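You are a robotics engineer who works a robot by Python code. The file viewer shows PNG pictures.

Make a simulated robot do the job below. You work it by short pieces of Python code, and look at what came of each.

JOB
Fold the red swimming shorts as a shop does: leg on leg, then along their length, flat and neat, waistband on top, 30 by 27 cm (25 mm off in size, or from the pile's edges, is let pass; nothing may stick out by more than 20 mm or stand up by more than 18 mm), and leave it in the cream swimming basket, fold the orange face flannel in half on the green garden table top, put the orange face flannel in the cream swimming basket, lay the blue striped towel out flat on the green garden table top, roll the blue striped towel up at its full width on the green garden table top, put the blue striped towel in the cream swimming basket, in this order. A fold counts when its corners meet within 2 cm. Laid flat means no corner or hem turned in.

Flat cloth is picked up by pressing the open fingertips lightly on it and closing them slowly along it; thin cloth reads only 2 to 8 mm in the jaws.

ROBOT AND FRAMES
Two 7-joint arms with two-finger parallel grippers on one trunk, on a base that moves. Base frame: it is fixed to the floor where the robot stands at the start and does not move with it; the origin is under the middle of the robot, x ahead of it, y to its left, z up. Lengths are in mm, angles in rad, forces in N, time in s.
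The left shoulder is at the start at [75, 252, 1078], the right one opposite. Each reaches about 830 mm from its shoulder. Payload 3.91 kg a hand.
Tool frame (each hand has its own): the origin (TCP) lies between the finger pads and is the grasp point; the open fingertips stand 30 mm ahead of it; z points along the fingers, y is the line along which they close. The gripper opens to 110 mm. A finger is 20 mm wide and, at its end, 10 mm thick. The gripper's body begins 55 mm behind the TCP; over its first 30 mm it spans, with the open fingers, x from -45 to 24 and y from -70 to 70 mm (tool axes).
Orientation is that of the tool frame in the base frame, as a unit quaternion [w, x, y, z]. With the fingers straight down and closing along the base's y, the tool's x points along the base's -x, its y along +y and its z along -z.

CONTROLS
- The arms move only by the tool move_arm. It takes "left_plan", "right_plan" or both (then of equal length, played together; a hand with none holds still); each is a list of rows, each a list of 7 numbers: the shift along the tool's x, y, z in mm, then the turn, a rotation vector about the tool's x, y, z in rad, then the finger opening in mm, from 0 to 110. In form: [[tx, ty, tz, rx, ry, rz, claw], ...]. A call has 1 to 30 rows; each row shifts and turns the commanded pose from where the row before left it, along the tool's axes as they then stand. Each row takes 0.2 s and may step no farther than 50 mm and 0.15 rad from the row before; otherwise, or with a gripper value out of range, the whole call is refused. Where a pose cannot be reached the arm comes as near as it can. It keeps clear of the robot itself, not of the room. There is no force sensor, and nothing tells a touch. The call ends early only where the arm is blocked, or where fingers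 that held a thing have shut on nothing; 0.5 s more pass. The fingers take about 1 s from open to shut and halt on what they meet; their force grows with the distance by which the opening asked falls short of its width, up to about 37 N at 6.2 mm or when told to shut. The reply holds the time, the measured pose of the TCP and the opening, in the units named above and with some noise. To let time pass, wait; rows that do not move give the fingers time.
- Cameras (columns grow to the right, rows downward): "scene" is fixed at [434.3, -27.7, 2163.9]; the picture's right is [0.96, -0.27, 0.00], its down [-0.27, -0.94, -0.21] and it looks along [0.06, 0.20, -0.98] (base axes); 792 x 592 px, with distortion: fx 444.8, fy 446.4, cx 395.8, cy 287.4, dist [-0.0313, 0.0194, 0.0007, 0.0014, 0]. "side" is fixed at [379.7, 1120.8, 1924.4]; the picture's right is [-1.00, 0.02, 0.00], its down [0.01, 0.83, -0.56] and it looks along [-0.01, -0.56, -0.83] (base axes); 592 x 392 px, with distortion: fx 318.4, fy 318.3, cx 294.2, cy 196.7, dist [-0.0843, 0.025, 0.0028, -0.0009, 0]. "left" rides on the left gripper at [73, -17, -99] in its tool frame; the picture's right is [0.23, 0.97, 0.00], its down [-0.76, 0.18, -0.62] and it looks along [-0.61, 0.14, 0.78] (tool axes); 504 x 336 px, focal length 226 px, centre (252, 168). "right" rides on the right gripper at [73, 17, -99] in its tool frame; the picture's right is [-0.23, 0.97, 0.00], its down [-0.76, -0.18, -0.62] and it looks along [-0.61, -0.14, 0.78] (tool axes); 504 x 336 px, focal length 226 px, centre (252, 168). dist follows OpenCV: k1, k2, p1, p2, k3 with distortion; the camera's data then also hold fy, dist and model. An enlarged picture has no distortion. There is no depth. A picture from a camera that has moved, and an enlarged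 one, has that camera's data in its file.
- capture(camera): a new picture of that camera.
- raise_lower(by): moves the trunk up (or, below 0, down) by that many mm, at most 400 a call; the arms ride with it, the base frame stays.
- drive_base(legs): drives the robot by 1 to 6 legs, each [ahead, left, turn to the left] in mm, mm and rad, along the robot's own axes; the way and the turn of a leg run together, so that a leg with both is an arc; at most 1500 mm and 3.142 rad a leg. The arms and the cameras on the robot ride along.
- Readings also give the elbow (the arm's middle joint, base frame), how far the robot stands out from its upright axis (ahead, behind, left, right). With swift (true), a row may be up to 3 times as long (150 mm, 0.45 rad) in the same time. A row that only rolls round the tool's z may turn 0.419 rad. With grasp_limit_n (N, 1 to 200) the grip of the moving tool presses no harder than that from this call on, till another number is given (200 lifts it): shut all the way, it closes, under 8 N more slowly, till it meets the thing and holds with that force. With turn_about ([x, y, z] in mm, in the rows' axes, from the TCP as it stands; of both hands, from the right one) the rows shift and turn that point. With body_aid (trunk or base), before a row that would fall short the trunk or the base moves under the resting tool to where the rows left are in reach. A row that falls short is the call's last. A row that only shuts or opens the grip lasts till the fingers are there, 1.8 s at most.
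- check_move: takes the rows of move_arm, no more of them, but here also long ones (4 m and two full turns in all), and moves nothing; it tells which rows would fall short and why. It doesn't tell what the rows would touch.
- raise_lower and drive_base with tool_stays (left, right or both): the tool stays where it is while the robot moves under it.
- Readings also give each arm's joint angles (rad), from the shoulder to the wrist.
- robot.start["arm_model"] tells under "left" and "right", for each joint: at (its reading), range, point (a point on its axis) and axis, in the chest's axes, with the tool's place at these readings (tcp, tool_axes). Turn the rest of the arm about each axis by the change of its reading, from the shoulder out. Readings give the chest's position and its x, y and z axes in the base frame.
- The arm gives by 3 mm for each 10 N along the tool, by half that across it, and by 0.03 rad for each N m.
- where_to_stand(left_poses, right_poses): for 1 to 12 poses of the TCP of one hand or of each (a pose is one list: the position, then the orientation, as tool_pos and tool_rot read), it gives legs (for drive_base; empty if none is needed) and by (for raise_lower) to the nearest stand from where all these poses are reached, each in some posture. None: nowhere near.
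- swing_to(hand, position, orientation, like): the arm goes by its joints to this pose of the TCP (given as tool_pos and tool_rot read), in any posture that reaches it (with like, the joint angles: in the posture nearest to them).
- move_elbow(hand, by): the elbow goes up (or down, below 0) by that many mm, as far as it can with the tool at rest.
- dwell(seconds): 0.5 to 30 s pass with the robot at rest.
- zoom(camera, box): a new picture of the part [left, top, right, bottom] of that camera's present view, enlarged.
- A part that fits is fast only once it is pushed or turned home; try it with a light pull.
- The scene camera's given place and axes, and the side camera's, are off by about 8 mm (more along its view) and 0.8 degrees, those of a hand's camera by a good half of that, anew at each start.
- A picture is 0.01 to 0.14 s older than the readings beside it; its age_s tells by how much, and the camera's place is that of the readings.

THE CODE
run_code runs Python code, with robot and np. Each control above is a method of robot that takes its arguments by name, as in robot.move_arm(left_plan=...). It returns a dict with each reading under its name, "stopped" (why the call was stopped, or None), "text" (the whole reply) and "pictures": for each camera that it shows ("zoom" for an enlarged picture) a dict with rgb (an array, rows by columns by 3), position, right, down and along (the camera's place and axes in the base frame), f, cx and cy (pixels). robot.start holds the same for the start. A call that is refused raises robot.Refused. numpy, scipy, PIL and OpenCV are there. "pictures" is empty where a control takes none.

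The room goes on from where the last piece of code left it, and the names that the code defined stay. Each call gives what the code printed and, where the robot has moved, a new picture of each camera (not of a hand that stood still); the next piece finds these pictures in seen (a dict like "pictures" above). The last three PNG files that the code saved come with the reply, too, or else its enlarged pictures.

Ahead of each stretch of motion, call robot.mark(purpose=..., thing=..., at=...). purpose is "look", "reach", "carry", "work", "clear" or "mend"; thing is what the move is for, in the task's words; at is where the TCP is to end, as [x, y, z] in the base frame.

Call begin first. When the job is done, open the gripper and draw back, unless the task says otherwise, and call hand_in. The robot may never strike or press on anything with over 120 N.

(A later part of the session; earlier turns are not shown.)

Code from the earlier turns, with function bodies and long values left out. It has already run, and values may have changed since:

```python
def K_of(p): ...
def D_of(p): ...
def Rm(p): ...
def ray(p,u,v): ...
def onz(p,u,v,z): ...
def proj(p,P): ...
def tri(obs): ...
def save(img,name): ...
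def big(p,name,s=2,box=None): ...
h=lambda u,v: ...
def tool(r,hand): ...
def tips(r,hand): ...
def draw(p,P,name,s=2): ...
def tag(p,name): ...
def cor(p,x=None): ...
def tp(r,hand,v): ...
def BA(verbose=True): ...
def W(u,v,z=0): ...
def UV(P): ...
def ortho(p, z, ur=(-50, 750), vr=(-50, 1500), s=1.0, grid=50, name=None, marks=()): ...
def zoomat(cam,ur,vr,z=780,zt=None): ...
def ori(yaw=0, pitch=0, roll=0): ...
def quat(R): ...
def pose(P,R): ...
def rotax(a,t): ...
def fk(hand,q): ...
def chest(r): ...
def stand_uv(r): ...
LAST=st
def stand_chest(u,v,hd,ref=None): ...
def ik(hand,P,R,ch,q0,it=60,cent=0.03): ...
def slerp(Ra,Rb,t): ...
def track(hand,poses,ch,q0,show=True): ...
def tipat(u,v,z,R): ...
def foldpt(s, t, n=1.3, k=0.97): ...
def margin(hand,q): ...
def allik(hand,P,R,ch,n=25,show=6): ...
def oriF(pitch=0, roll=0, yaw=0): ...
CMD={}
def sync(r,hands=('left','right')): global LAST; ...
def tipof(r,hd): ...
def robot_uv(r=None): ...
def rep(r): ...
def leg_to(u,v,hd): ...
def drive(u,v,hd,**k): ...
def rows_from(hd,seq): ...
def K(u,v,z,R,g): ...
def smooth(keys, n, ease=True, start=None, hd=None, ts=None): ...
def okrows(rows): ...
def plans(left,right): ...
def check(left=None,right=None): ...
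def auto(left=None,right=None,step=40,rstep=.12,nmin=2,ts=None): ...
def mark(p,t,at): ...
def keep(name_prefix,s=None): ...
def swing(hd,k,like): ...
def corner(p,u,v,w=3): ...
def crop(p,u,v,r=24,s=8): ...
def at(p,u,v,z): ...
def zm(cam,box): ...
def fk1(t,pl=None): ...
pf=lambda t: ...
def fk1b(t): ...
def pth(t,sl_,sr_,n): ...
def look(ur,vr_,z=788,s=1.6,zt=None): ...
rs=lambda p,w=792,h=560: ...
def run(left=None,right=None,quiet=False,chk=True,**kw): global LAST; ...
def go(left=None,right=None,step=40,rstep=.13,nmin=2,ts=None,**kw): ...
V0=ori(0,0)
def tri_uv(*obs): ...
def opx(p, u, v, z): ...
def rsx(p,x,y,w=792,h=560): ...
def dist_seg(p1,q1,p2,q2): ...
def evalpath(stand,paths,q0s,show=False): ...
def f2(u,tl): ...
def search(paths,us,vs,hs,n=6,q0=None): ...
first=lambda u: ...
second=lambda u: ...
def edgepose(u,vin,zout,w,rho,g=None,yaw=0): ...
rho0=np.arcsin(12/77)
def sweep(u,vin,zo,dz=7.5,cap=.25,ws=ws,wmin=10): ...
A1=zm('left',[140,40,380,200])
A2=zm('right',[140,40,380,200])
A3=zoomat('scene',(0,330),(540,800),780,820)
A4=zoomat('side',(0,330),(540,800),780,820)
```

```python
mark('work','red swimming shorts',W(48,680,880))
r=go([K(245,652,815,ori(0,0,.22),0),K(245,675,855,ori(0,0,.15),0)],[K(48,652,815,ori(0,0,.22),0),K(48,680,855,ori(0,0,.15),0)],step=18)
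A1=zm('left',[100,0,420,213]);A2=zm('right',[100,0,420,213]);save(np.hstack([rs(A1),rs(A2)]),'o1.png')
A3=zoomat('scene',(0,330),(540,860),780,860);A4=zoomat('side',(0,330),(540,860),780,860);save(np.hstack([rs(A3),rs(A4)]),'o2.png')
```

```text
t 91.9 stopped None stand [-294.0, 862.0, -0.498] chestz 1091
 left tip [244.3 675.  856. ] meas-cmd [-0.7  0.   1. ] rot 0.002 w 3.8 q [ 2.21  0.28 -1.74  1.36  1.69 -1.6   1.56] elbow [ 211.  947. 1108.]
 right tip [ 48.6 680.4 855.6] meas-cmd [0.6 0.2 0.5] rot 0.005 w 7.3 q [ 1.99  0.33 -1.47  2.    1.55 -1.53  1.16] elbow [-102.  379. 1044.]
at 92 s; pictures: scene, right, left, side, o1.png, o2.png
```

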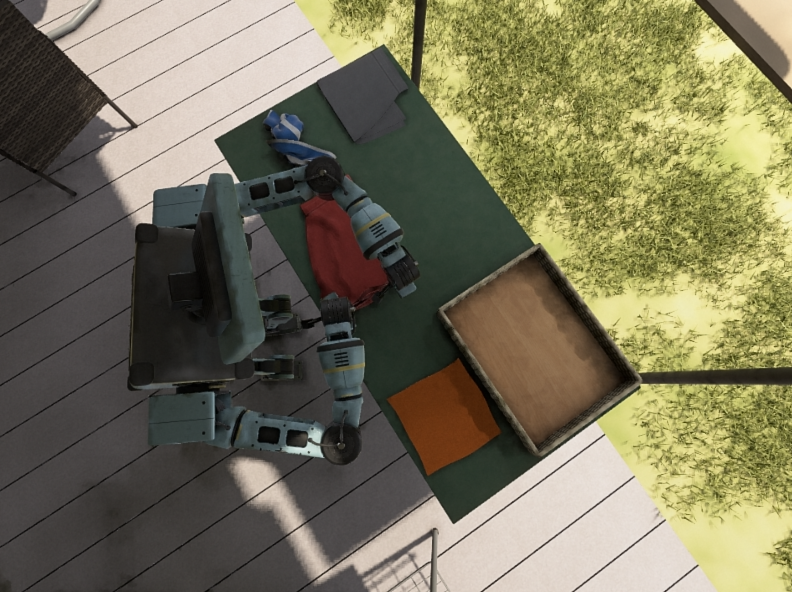

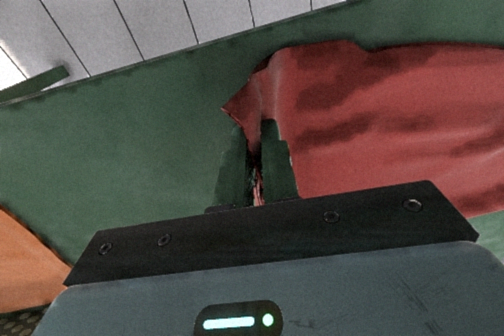

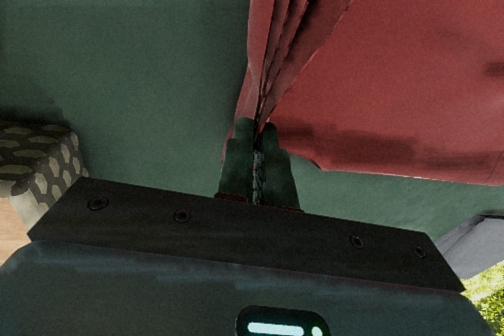

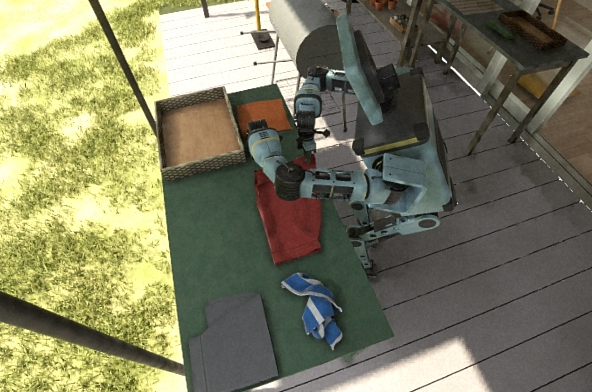

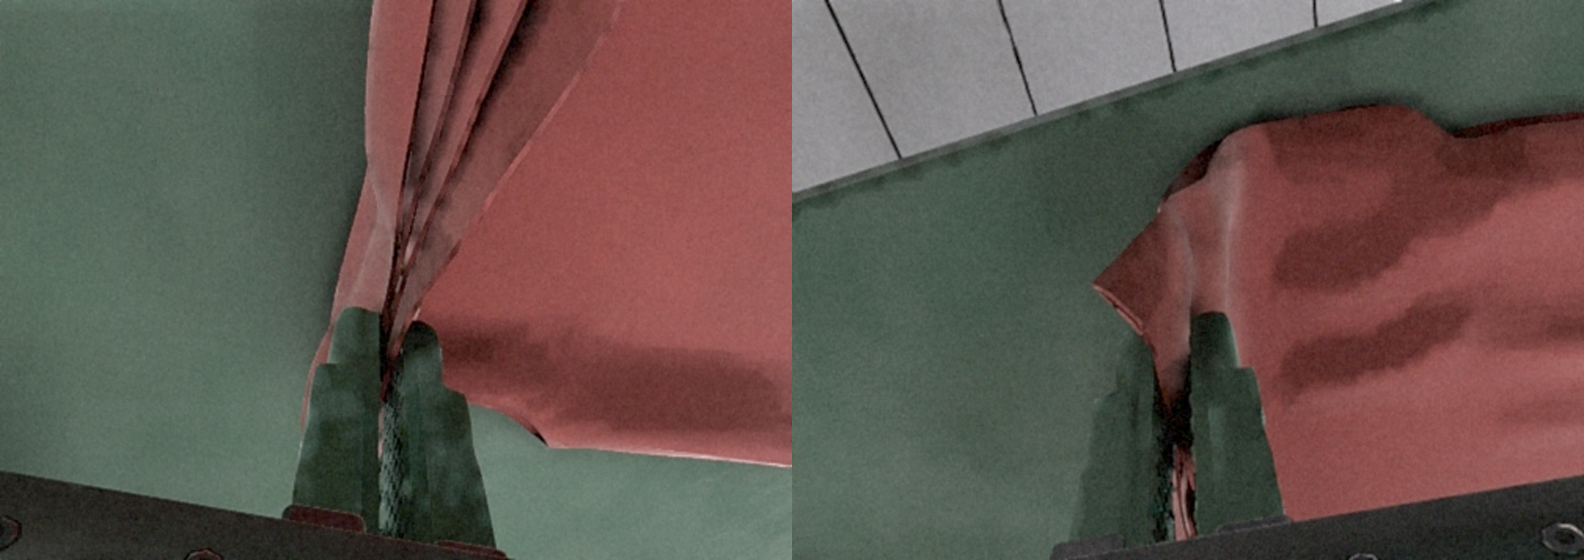

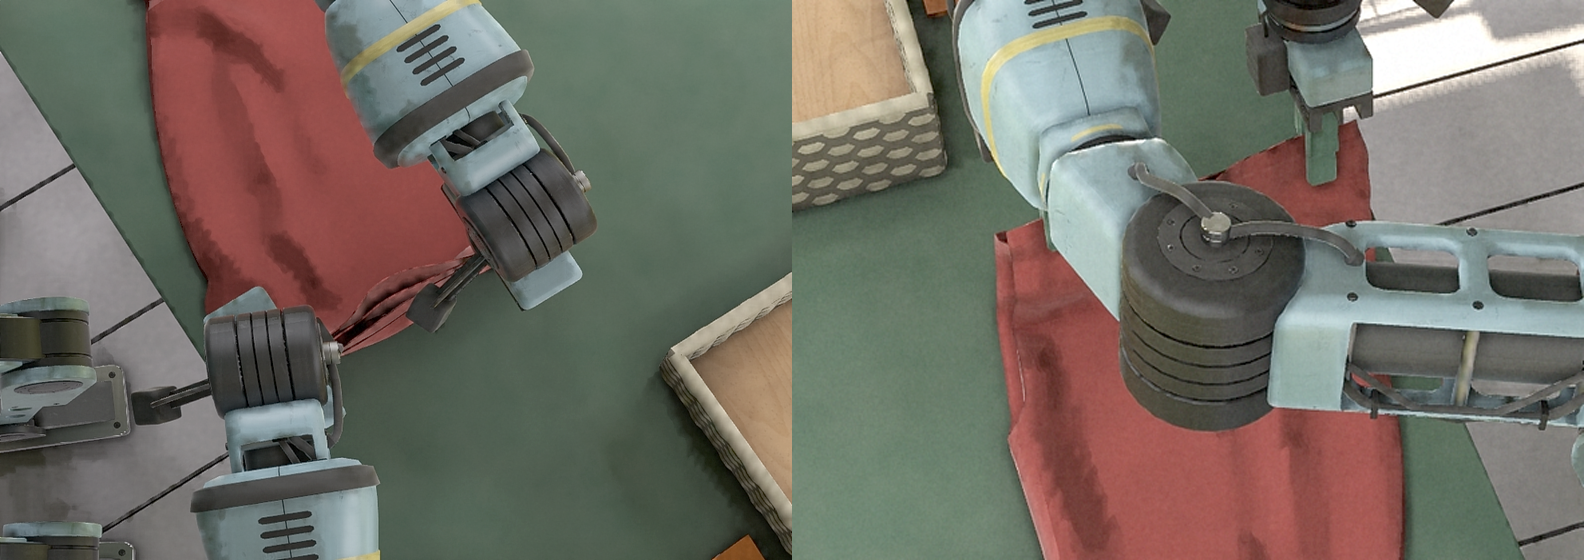

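```python
mark('work','red swimming shorts',W(48,813,975))
r=go([K(245,735,920,ori(0,0,.08),0),K(245,813,968,ori(0,0,-.05),0)],[K(48,742,905,ori(0,0,.08),0),K(48,813,942,ori(0,0,-.05),0)],step=26,ts=[.5,1])
second={'left':[K(245,813,968,ori(0,0,-.05),0),K(245,915,895,ori(0,0,-.45),0),K(245,992,812,ori(0,0,-.7),0),K(270,845,790,ori(0,0,.2),0)],
'right':[K(48,813,942,ori(0,0,-.05),0),K(48,895,885,ori(0,0,-.45),0),K(48,962,812,ori(0,0,-.65),0),K(75,845,790,ori(0,0,.2),0)]}
res=search(second,(-200,-230,-260,-290),range(1040,1240,30),(-.7,-.55,-.4),q0={h_:LAST[h_+'_joint angles'] for h_ in CMD})
```

```text
t 94.7 stopped None stand [-294.0, 862.0, -0.498] chestz 1090
 left tip [244.4 812.5 968.3] meas-cmd [-0.5 -0.5  0.3] rot 0.003 w 3.8 q [ 2.39  0.82 -1.6   1.86  1.8  -1.63  1.55] elbow [ 210. 1128. 1146.]
 right tip [ 47.9 813.2 942.2] meas-cmd [-0.3  0.3  0.2] rot 0.006 w 7.0 q [ 2.23 -0.18 -1.41  1.74  1.7  -1.74  1.43] elbow [ -25.  528. 1123.]
([0.23, 0.3, 194.0, 123.0], (-200, 1220, -0.7))
([0.22, 0.3, 188.0, 134.0], (-230, 1220, -0.7))
([0.18, 0.4, 190.0, 117.0], (-230, 1160, -0.55))
([0.18, 0.5, 195.0, 99.0], (-200, 1160, -0.55))
([0.17, 0.6, 183.0, 127.0], (-260, 1160, -0.55))
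([0.16, 0.5, 195.0, 107.0], (-200, 1190, -0.7))
at 95 s; pictures: scene, right, left, side
```

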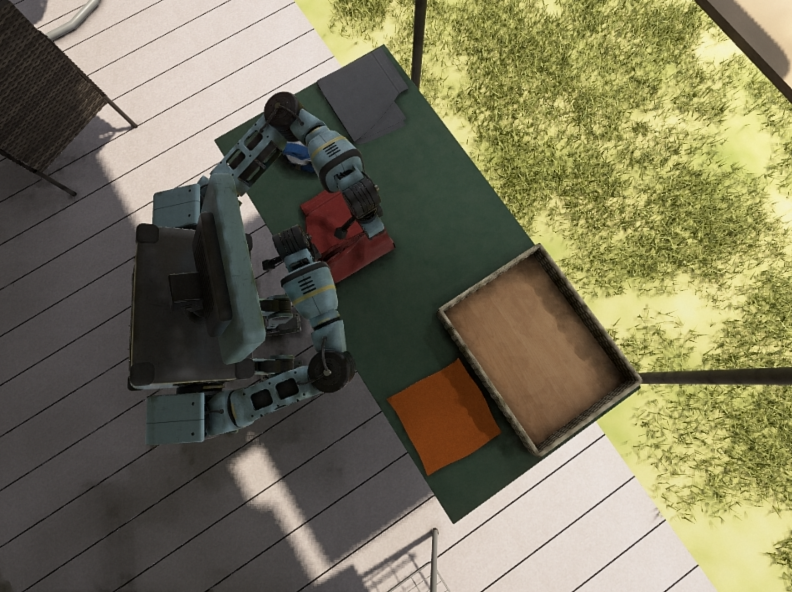

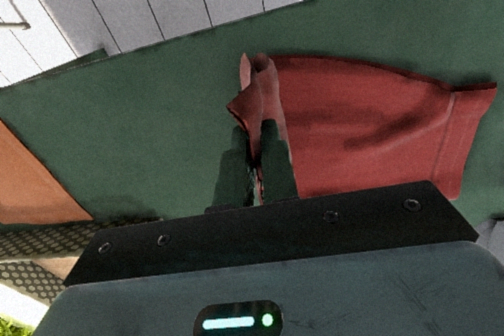

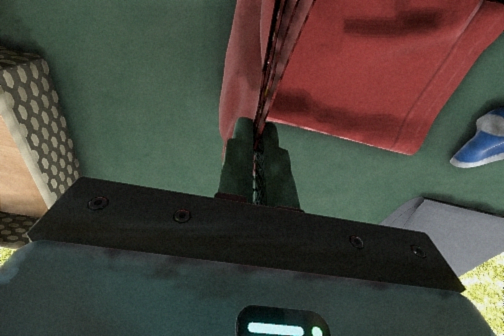

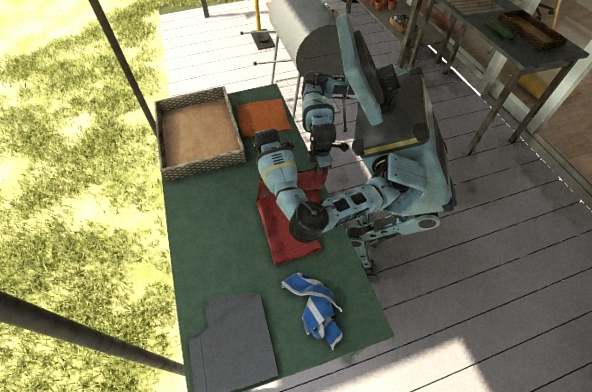

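```python
mark('work','red swimming shorts',CMD['right'][0])
r=drive(-235,1160,-.57,tool_stays='both')
mark('work','red swimming shorts',W(48,965,845))
r=go([K(245,875,925,ori(0,0,-.3),0),K(245,935,868,ori(0,0,-.55),0),K(245,975,822,ori(0,0,-.7),0)],[K(48,862,905,ori(0,0,-.3),0),K(48,910,860,ori(0,0,-.52),0),K(48,945,822,ori(0,0,-.65),0)],step=24,ts=[.35,.72,1])
zs,zd=look((-40,400),(700,1140),z=795,s=2)
```

```text
t 102.0 stopped None stand [-231.0, 1161.0, -0.575] chestz 1091
 left tip [246.1 812.3 967.4] meas-cmd [0. 0. 0.] rot 0.000 w 3.8 q [ 2.35 -0.01 -1.62  1.    1.79 -1.61  1.58] elbow [ 224. 1129. 1155.]
 right tip [ 49.8 813.4 941.7] meas-cmd [0. 0. 0.] rot 0.000 w 7.0 q [ 2.16  0.64 -1.36  2.09  1.69 -1.8   0.9 ] elbow [-161.  609. 1100.]
t 105.9 stopped None stand [-231.0, 1161.0, -0.575] chestz 1090
 left tip [244.4 975.2 822.3] meas-cmd [-0.6  0.2  0.4] rot 0.003 w 3.8 q [ 1.96  0.92 -1.68  2.14  1.13 -0.76  1.93] elbow [ 290. 1417. 1041.]
 right tip [ 48.3 945.8 822.5] meas-cmd [0.3 0.7 0.5] rot 0.005 w 6.6 q [ 2.34 -0.18 -1.97  1.99  1.59 -1.73  1.53] elbow [   7.  808. 1142.]
at 106 s; pictures: scene, right, left, side, o1.png, o2.png
```

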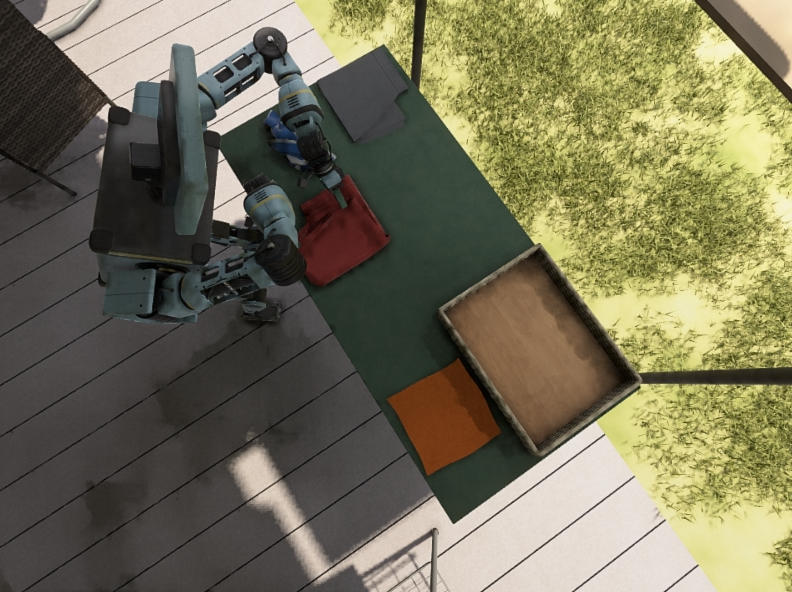

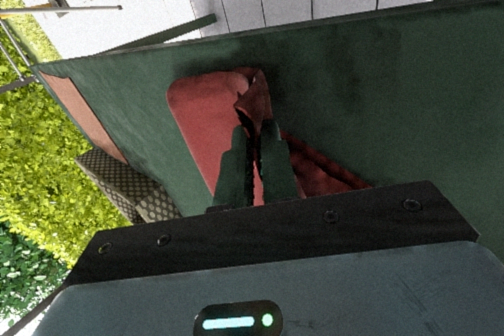

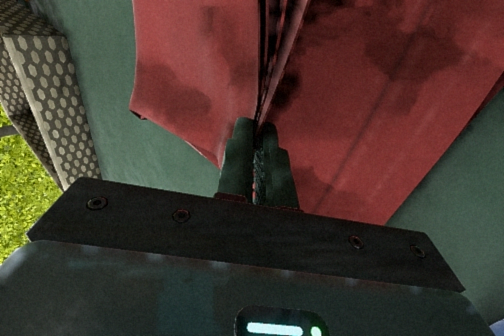

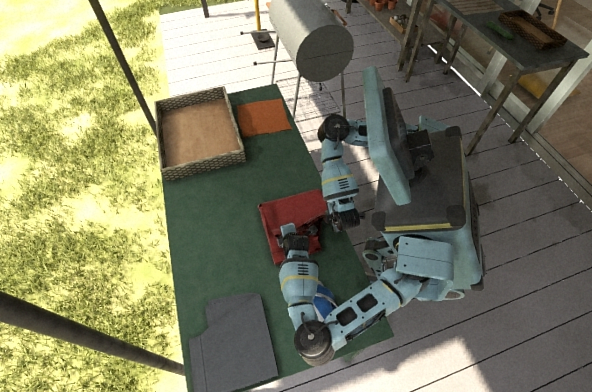

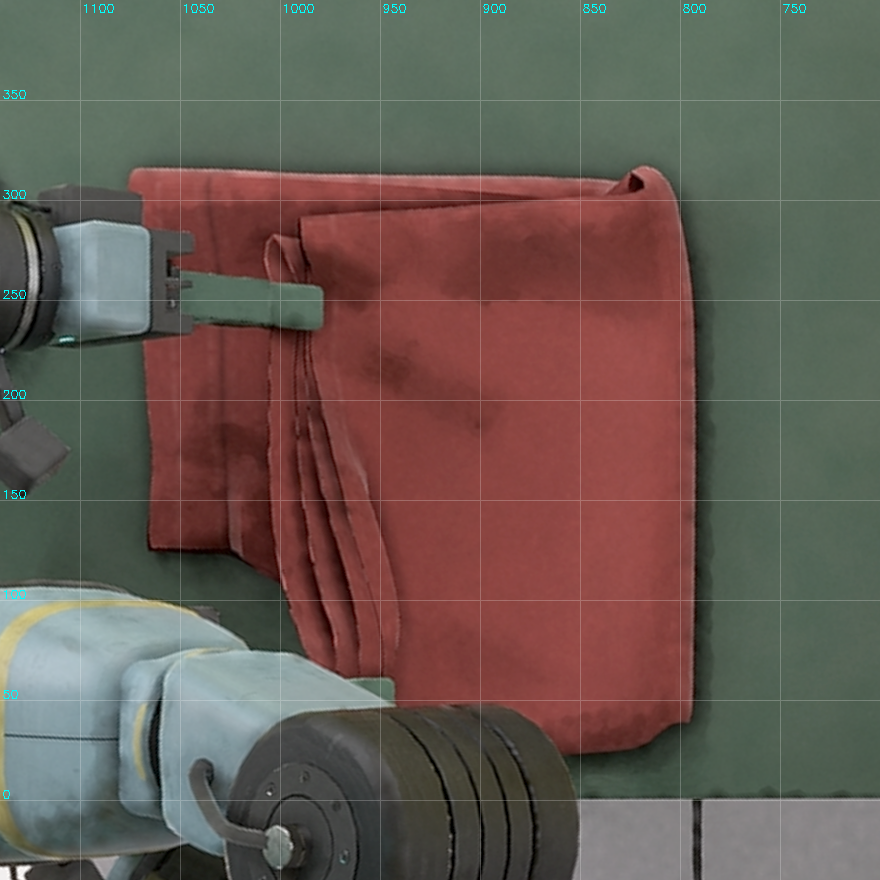

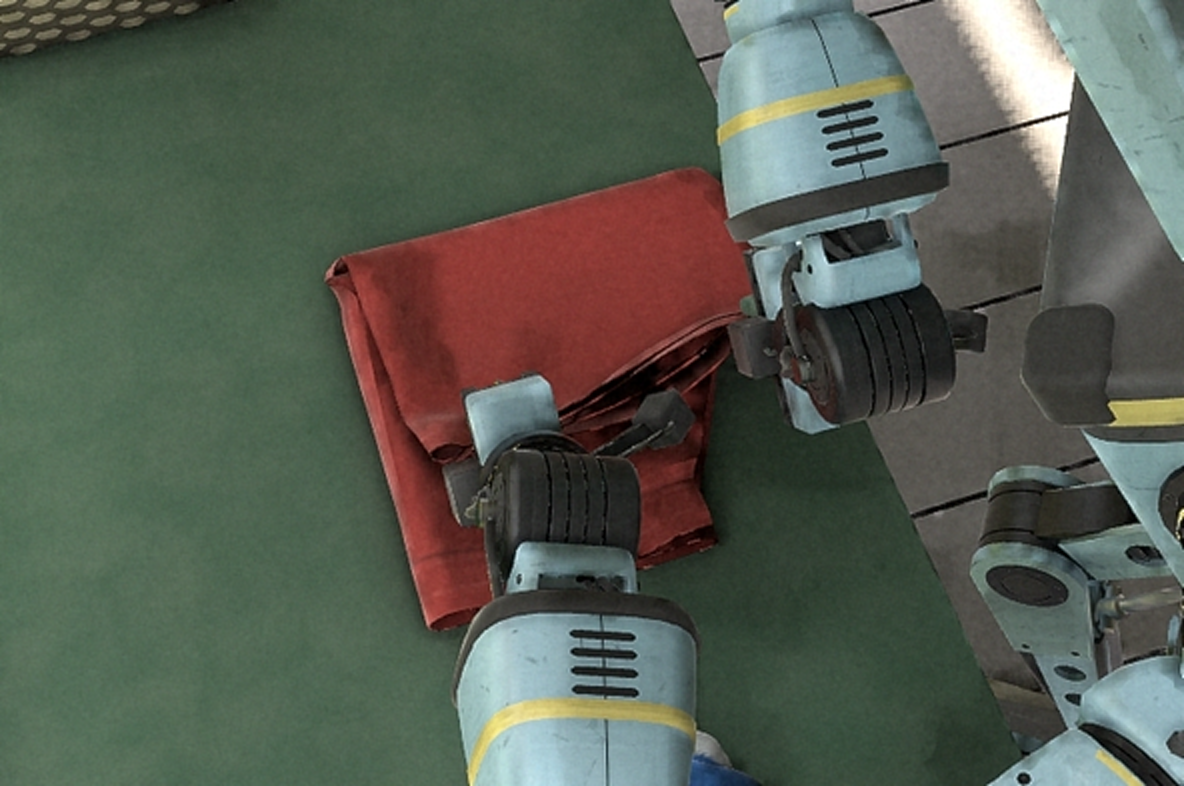

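```python
mark('work','red swimming shorts',W(48,975,835))
r=go([K(245,1008,806,ori(0,0,-.74),0)],[K(48,975,806,ori(0,0,-.68),0)],step=10)
zs,zd=look((-40,400),(700,1140),z=795,s=2)
```

```text
t 107.6 stopped None stand [-231.0, 1161.0, -0.575] chestz 1089
 left tip [ 244.2 1008.2  806. ] meas-cmd [-0.7  0.2  0. ] rot 0.003 w 3.8 q [ 1.9   1.03 -1.7   2.2   1.08 -0.67  1.88] elbow [ 276. 1456. 1033.]
 right tip [ 48.7 975.2 806.1] meas-cmd [0.6 0.2 0.1] rot 0.005 w 6.6 q [ 2.18 -0.24 -1.92  1.91  1.51 -1.88  1.57] elbow [  19.  828. 1089.]
at 108 s; pictures: scene, right, left, side, o1.png, o2.png
```

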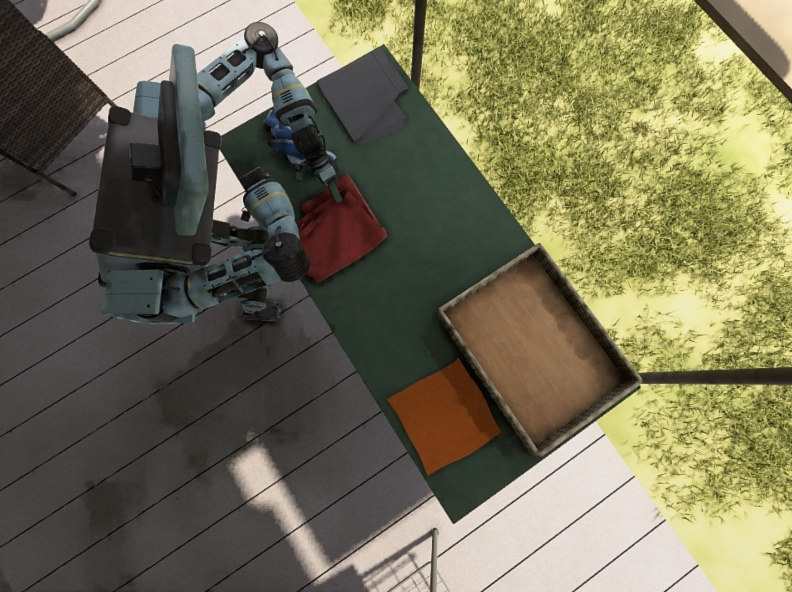

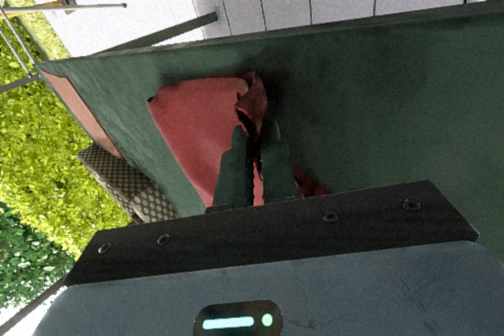

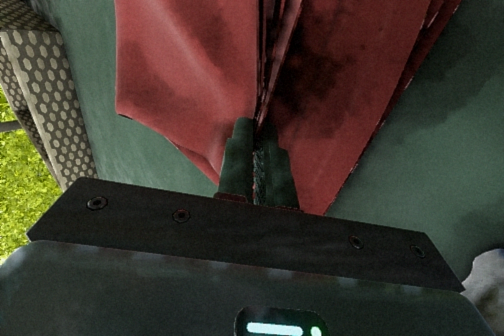

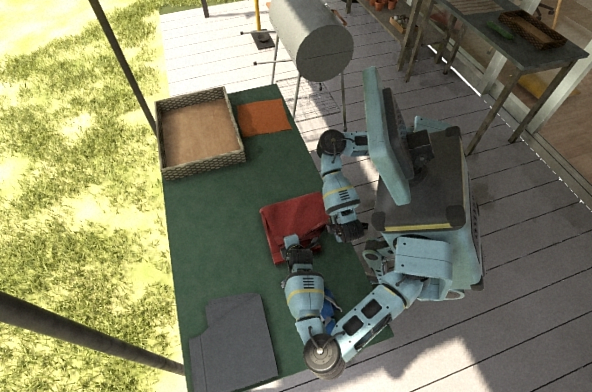

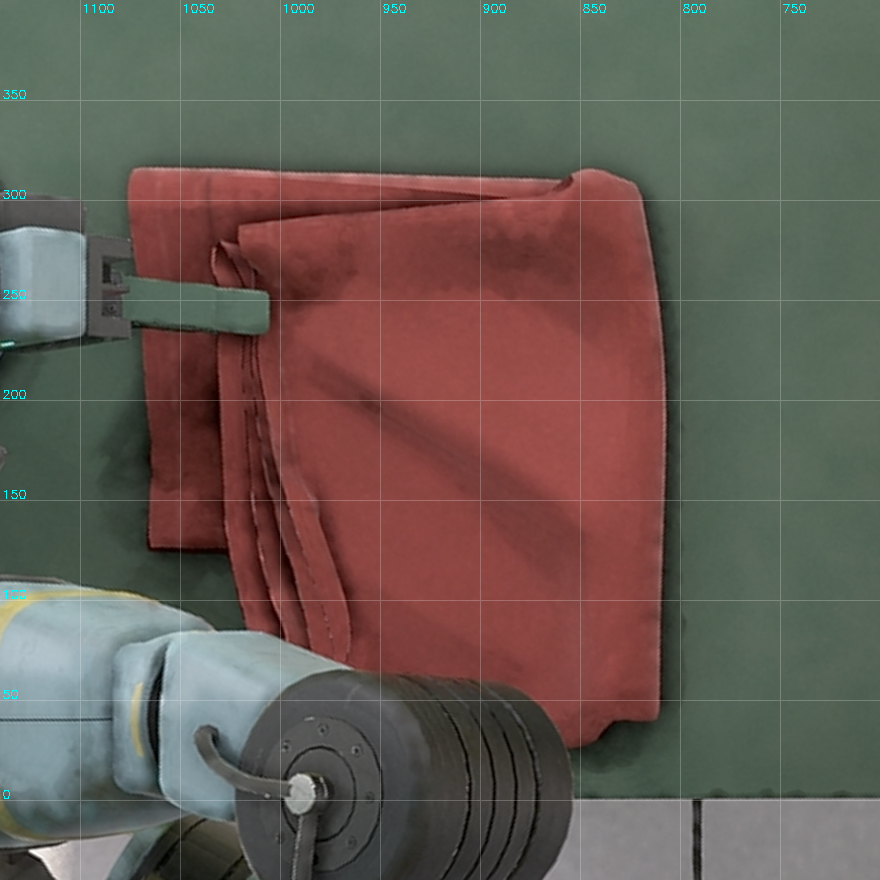

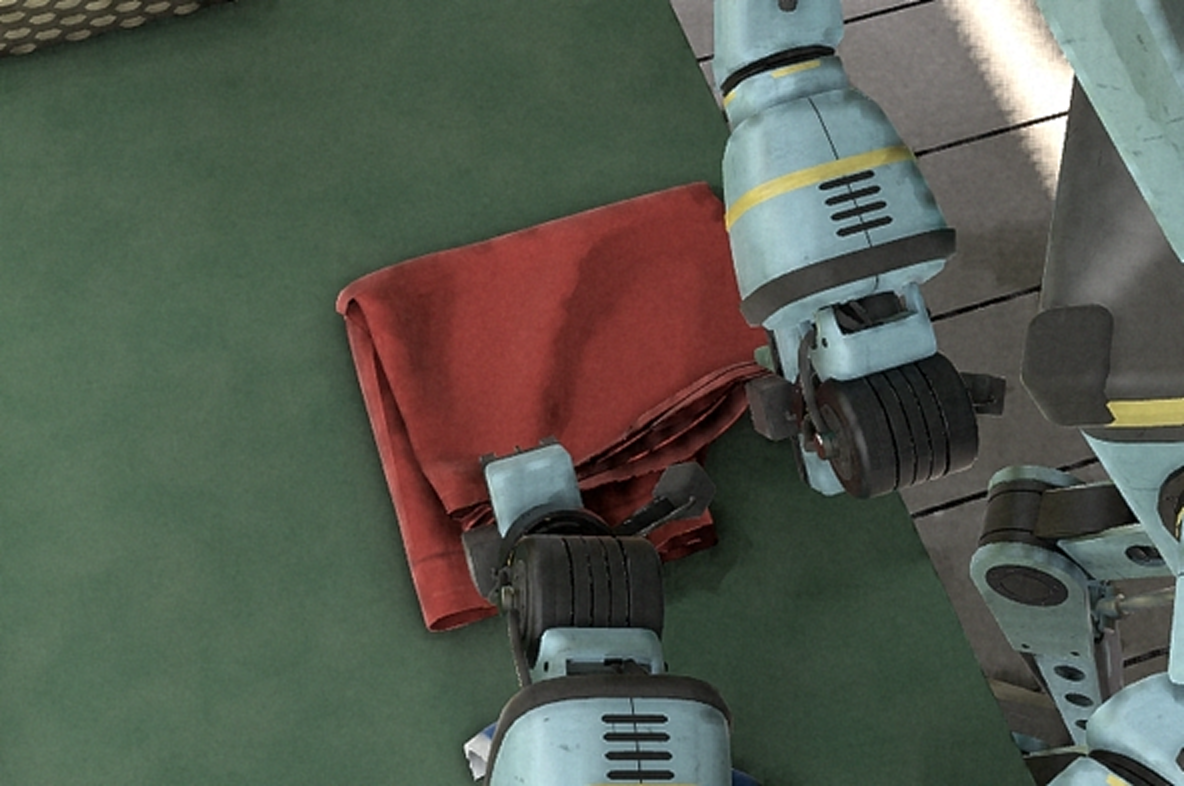

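```python
mark('clear','red swimming shorts',W(60,1000,890))
Ls=[K(245,1008,809,ori(0,0,-.74),14),K(245,1010,812,ori(0,0,-.72),18)]
Rs=[K(48,975,806,ori(0,0,-.66),18),K(48,977,806,ori(0,0,-.62),26)]
Ls+=smooth([K(245,1035,815,ori(0,0,-.65),18),K(245,1045,835,ori(0,0,-.55),22),K(250,1030,885,ori(0,0,-.3),50)],11,start=Ls[-1],ts=[.4,.62,1])
Rs+=smooth([K(48,1012,804,ori(0,0,-.4),26),K(48,1030,820,ori(0,0,-.25),26),K(55,990,885,ori(0,0,-.1),50)],11,start=Rs[-1],ts=[.42,.62,1])
r=run(Ls,Rs)
zs,zd=look((-40,400),(700,1140),z=795,s=2)
```

```text
t 110.8 stopped None stand [-231.0, 1161.0, -0.575] chestz 1092
 left tip [ 250.  1030.3  885.2] meas-cmd [0.1 0.4 0.1] rot 0.007 w 50.0 q [ 2.22  0.87 -1.66  2.11  1.56 -1.24  1.83] elbow [ 295. 1401. 1105.]
 right tip [ 55.1 989.6 885.2] meas-cmd [ 0.1 -0.5  0.2] rot 0.003 w 49.7 q [ 2.26  0.13 -1.61  2.08  1.67 -1.58  1.37] elbow [ -35.  717. 1128.]
at 111 s; pictures: scene, right, left, side, o1.png, o2.png
```

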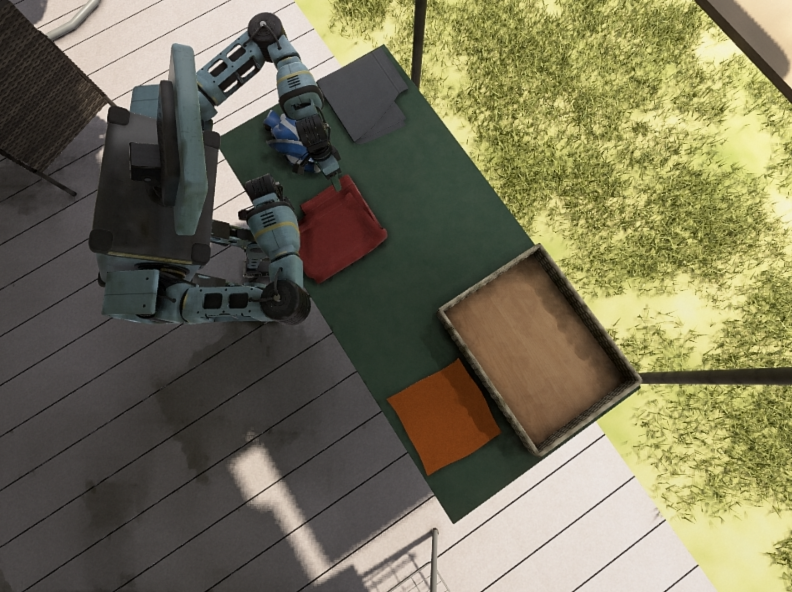

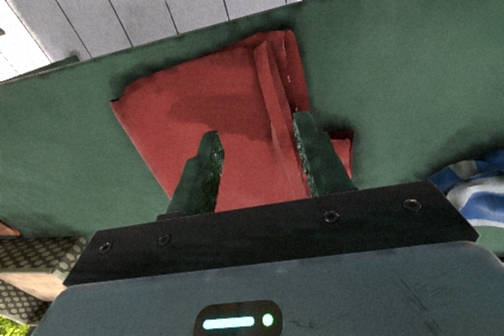

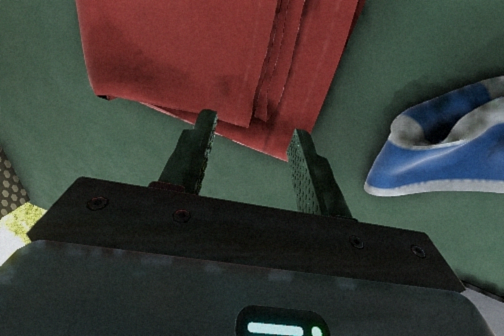

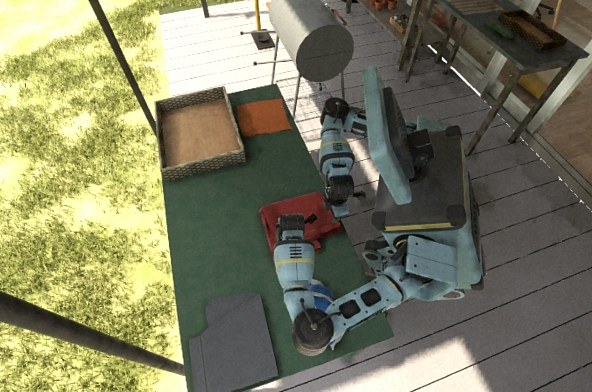

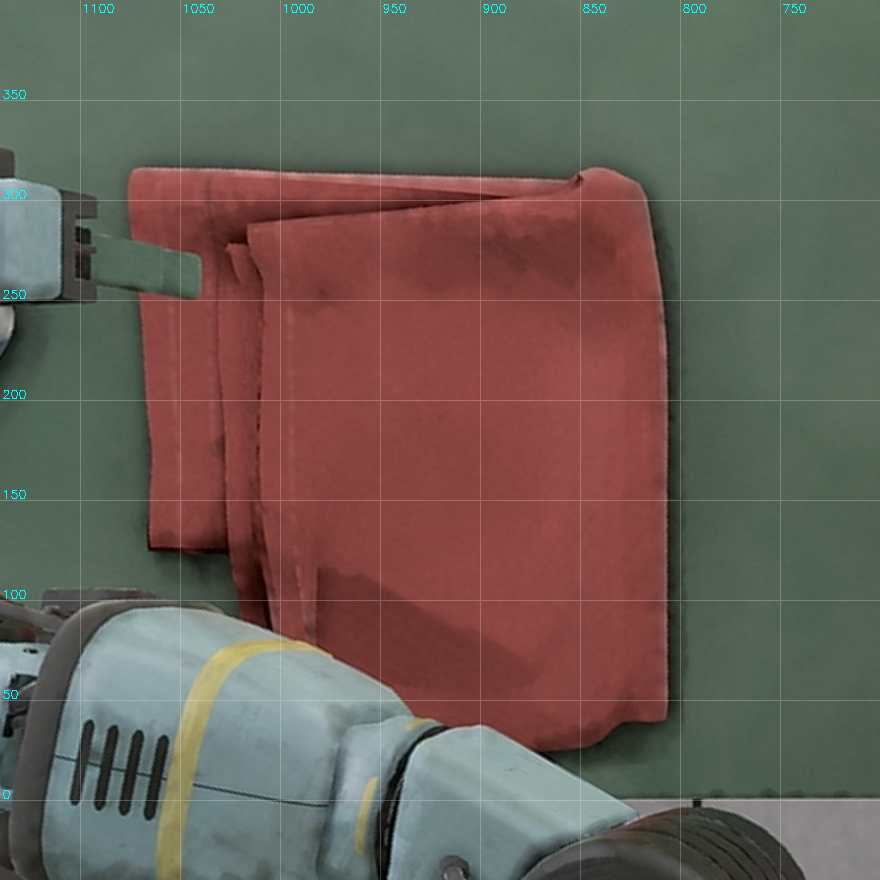

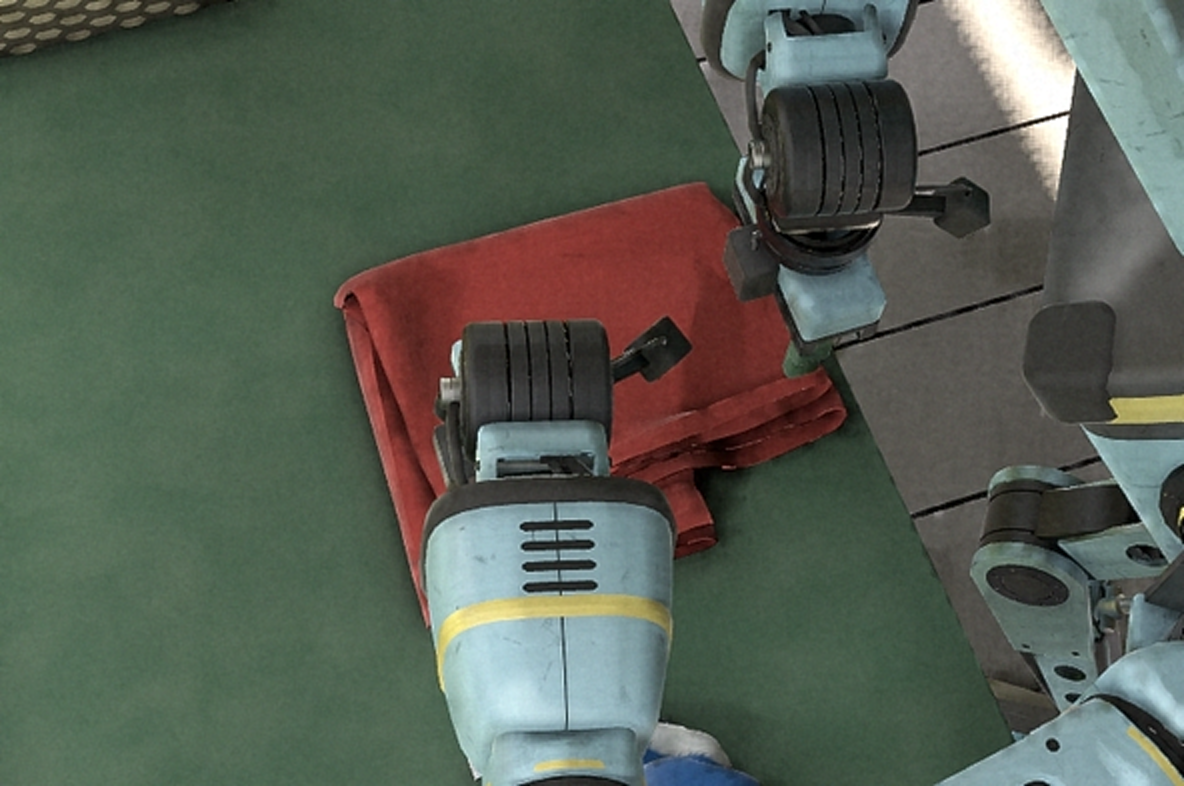

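```python
A1=zm('right',[190,10,370,130]);A2=zoomat('side',(0,150),(920,1060),780,830)
save(np.hstack([rs(A1),rs(A2)]),'o1.png')
```

```text
at 111 s; pictures: o1.png
```

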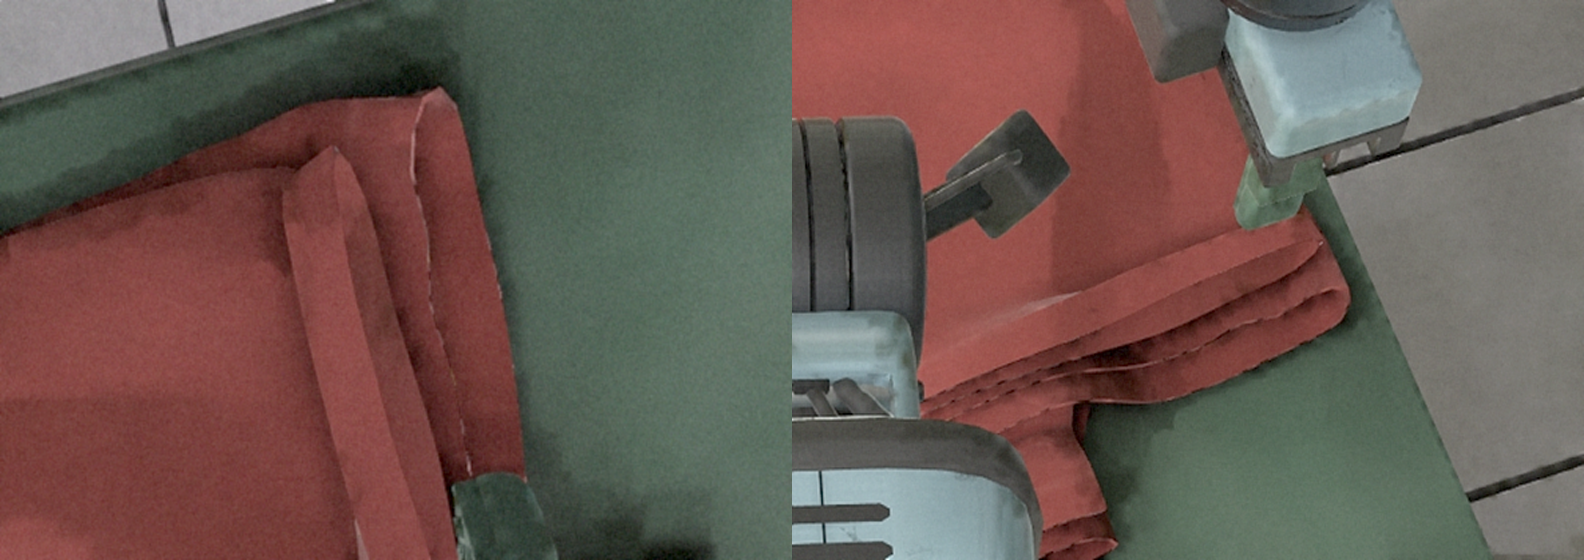

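```python
mark('work','red swimming shorts',W(52,1008,824))
Rk=[K(53,955,850,V0,10),K(52,948,812,V0,0),K(52,965,806,V0,0),K(52,990,802,V0,0),K(52,1006,794,V0,0)]
Lk=[K(255,980,885,ori(0,0,-.2),60),K(262,930,880,ori(0,0,-.1),70),K(265,900,880,ori(0,0,0),70),K(268,870,880,ori(0,0,.1),70),K(270,850,880,ori(0,0,.15),70)]
r=go(Lk,Rk,step=16,ts=[.3,.52,.65,.84,1])
r=go(None,[K(52,1007,812,V0,0),K(58,970,880,V0,40)],step=30)
A1=zm('right',[190,10,370,130]);A2=zoomat('side',(0,150),(920,1060),780,830)
save(np.hstack([rs(A1),rs(A2)]),'o1.png')
```

```text
t 115.5 stopped None stand [-231.0, 1161.0, -0.575] chestz 1091
 left tip [269.5 850.8 880.7] meas-cmd [-0.4  0.8  0.7] rot 0.003 w 68.9 q [ 2.22 -0.01 -1.71  0.96  1.74 -1.66  1.53] elbow [ 228. 1124. 1111.]
 right tip [  51.9 1006.5  794.5] meas-cmd [-0.   0.4  0.5] rot 0.004 w 0.0 q [ 2.06  0.14 -1.74  2.08  1.44 -1.44  1.38] elbow [ -35.  714. 1059.]
t 117.0 stopped None stand [-231.0, 1161.0, -0.575] chestz 1091
 left tip [269.7 851.1 880.5] meas-cmd [-0.2  1.2  0.5] rot 0.004 w 68.9 q [ 2.22 -0.01 -1.71  0.96  1.73 -1.66  1.53] elbow [ 228. 1124. 1111.]
 right tip [ 57.9 970.1 880.7] meas-cmd [-0.2  0.1  0.7] rot 0.006 w 39.5 q [ 2.2   0.26 -1.58  2.11  1.64 -1.54  1.28] elbow [ -59.  685. 1109.]
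at 117 s; pictures: scene, right, left, side, o1.png
```

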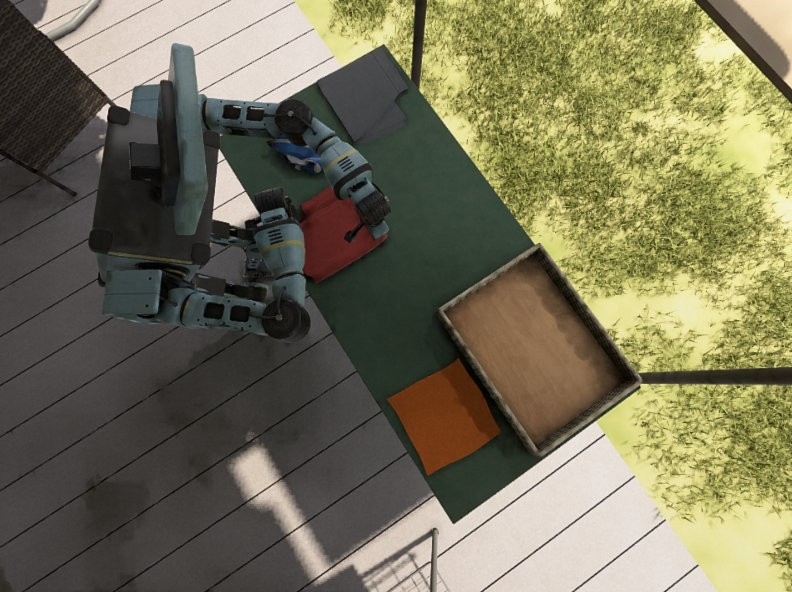

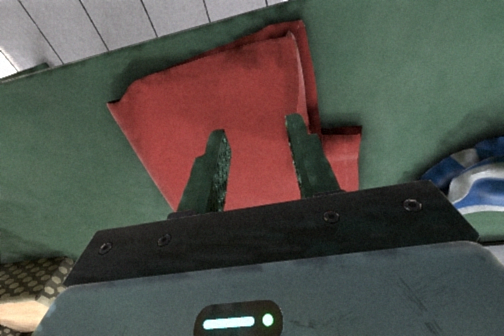

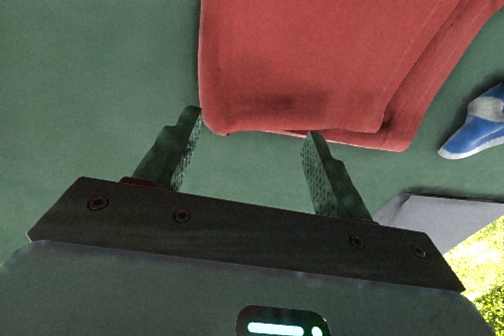

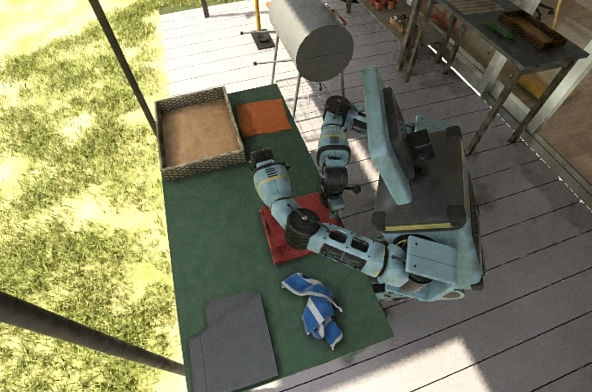

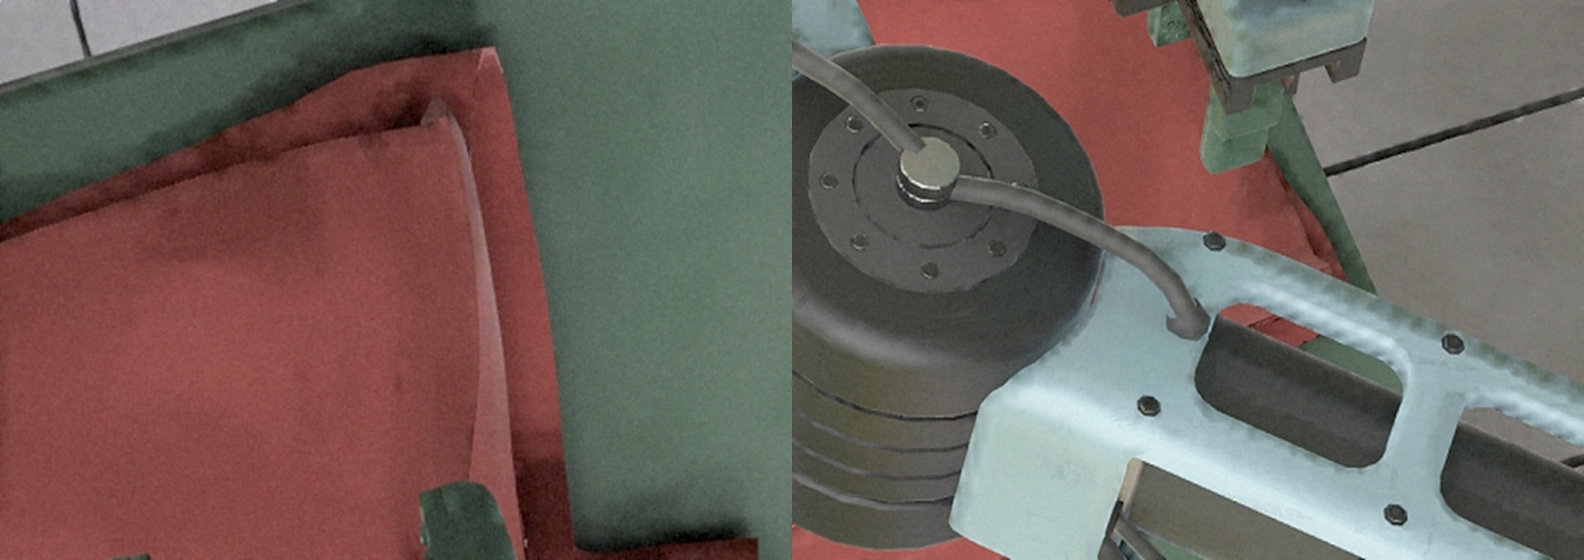

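```python
def loopose(u,vin,zin,w,rho,g=None):
    return K(u,vin-w/2*np.cos(rho),zin-w/2*np.sin(rho),ori(0,0,rho),w if g is None else g)
mark('reach','red swimming shorts',W(75,818,820))
r=go([K(268,828,850,ori(0,0,.2),52),loopose(266,846,815,52,.22)],[K(70,850,865,ori(0,0,.15),52),loopose(76,842,815,52,.22)],step=30,ts=[.65,1])
r=go([loopose(266,846,796,52,.22)],[loopose(76,842,796,52,.22)],step=6)
A1=zm('left',[140,60,380,220]);A2=zm('right',[140,60,380,220]);save(np.hstack([rs(A1),rs(A2)]),'o1.png')
```

```text
t 119.6 stopped None stand [-231.0, 1161.0, -0.575] chestz 1091
 left tip [265.4 821.3 809.7] meas-cmd [-0.6  0.9  0.4] rot 0.007 w 52.1 q [ 2.01 -0.26 -1.57  0.51  1.45 -1.71  1.35] elbow [ 168. 1066. 1049.]
 right tip [ 76.5 816.3 809.8] meas-cmd [ 0.4 -0.4  0.5] rot 0.003 w 52.8 q [ 1.99  0.7  -1.59  1.95  1.62 -1.38  0.65] elbow [-182.  601. 1045.]
CHECK: left hand would fall short: row 2, 3, 4 (row 2: the arm would meet the robot's body; short by 6.0 mm and 0.0 rad; the last pose is in reach with the trunk moved by -50.0 mm; with body_aid the robot looks for a place from which the rows are in reach)
Traceback (most recent call last):
  File "code55", line 6, in <module>
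    r=go([loopose(266,846,796,52,.22)],[loopose(76,842,796,52,.22)],step=6)
  File "code29", line 19, in go
    return run(**o,**kw)
  File "code29", line 9, in run
    if 'every row is in reach' not in c_['text']: print('CHECK:',c_['text']);raise RuntimeError('check')
                                                                             ^^^^^^^^^^^^^^^^^^^^^^^^^^^
RuntimeError: check
at 120 s; pictures: scene, right, left, side
```

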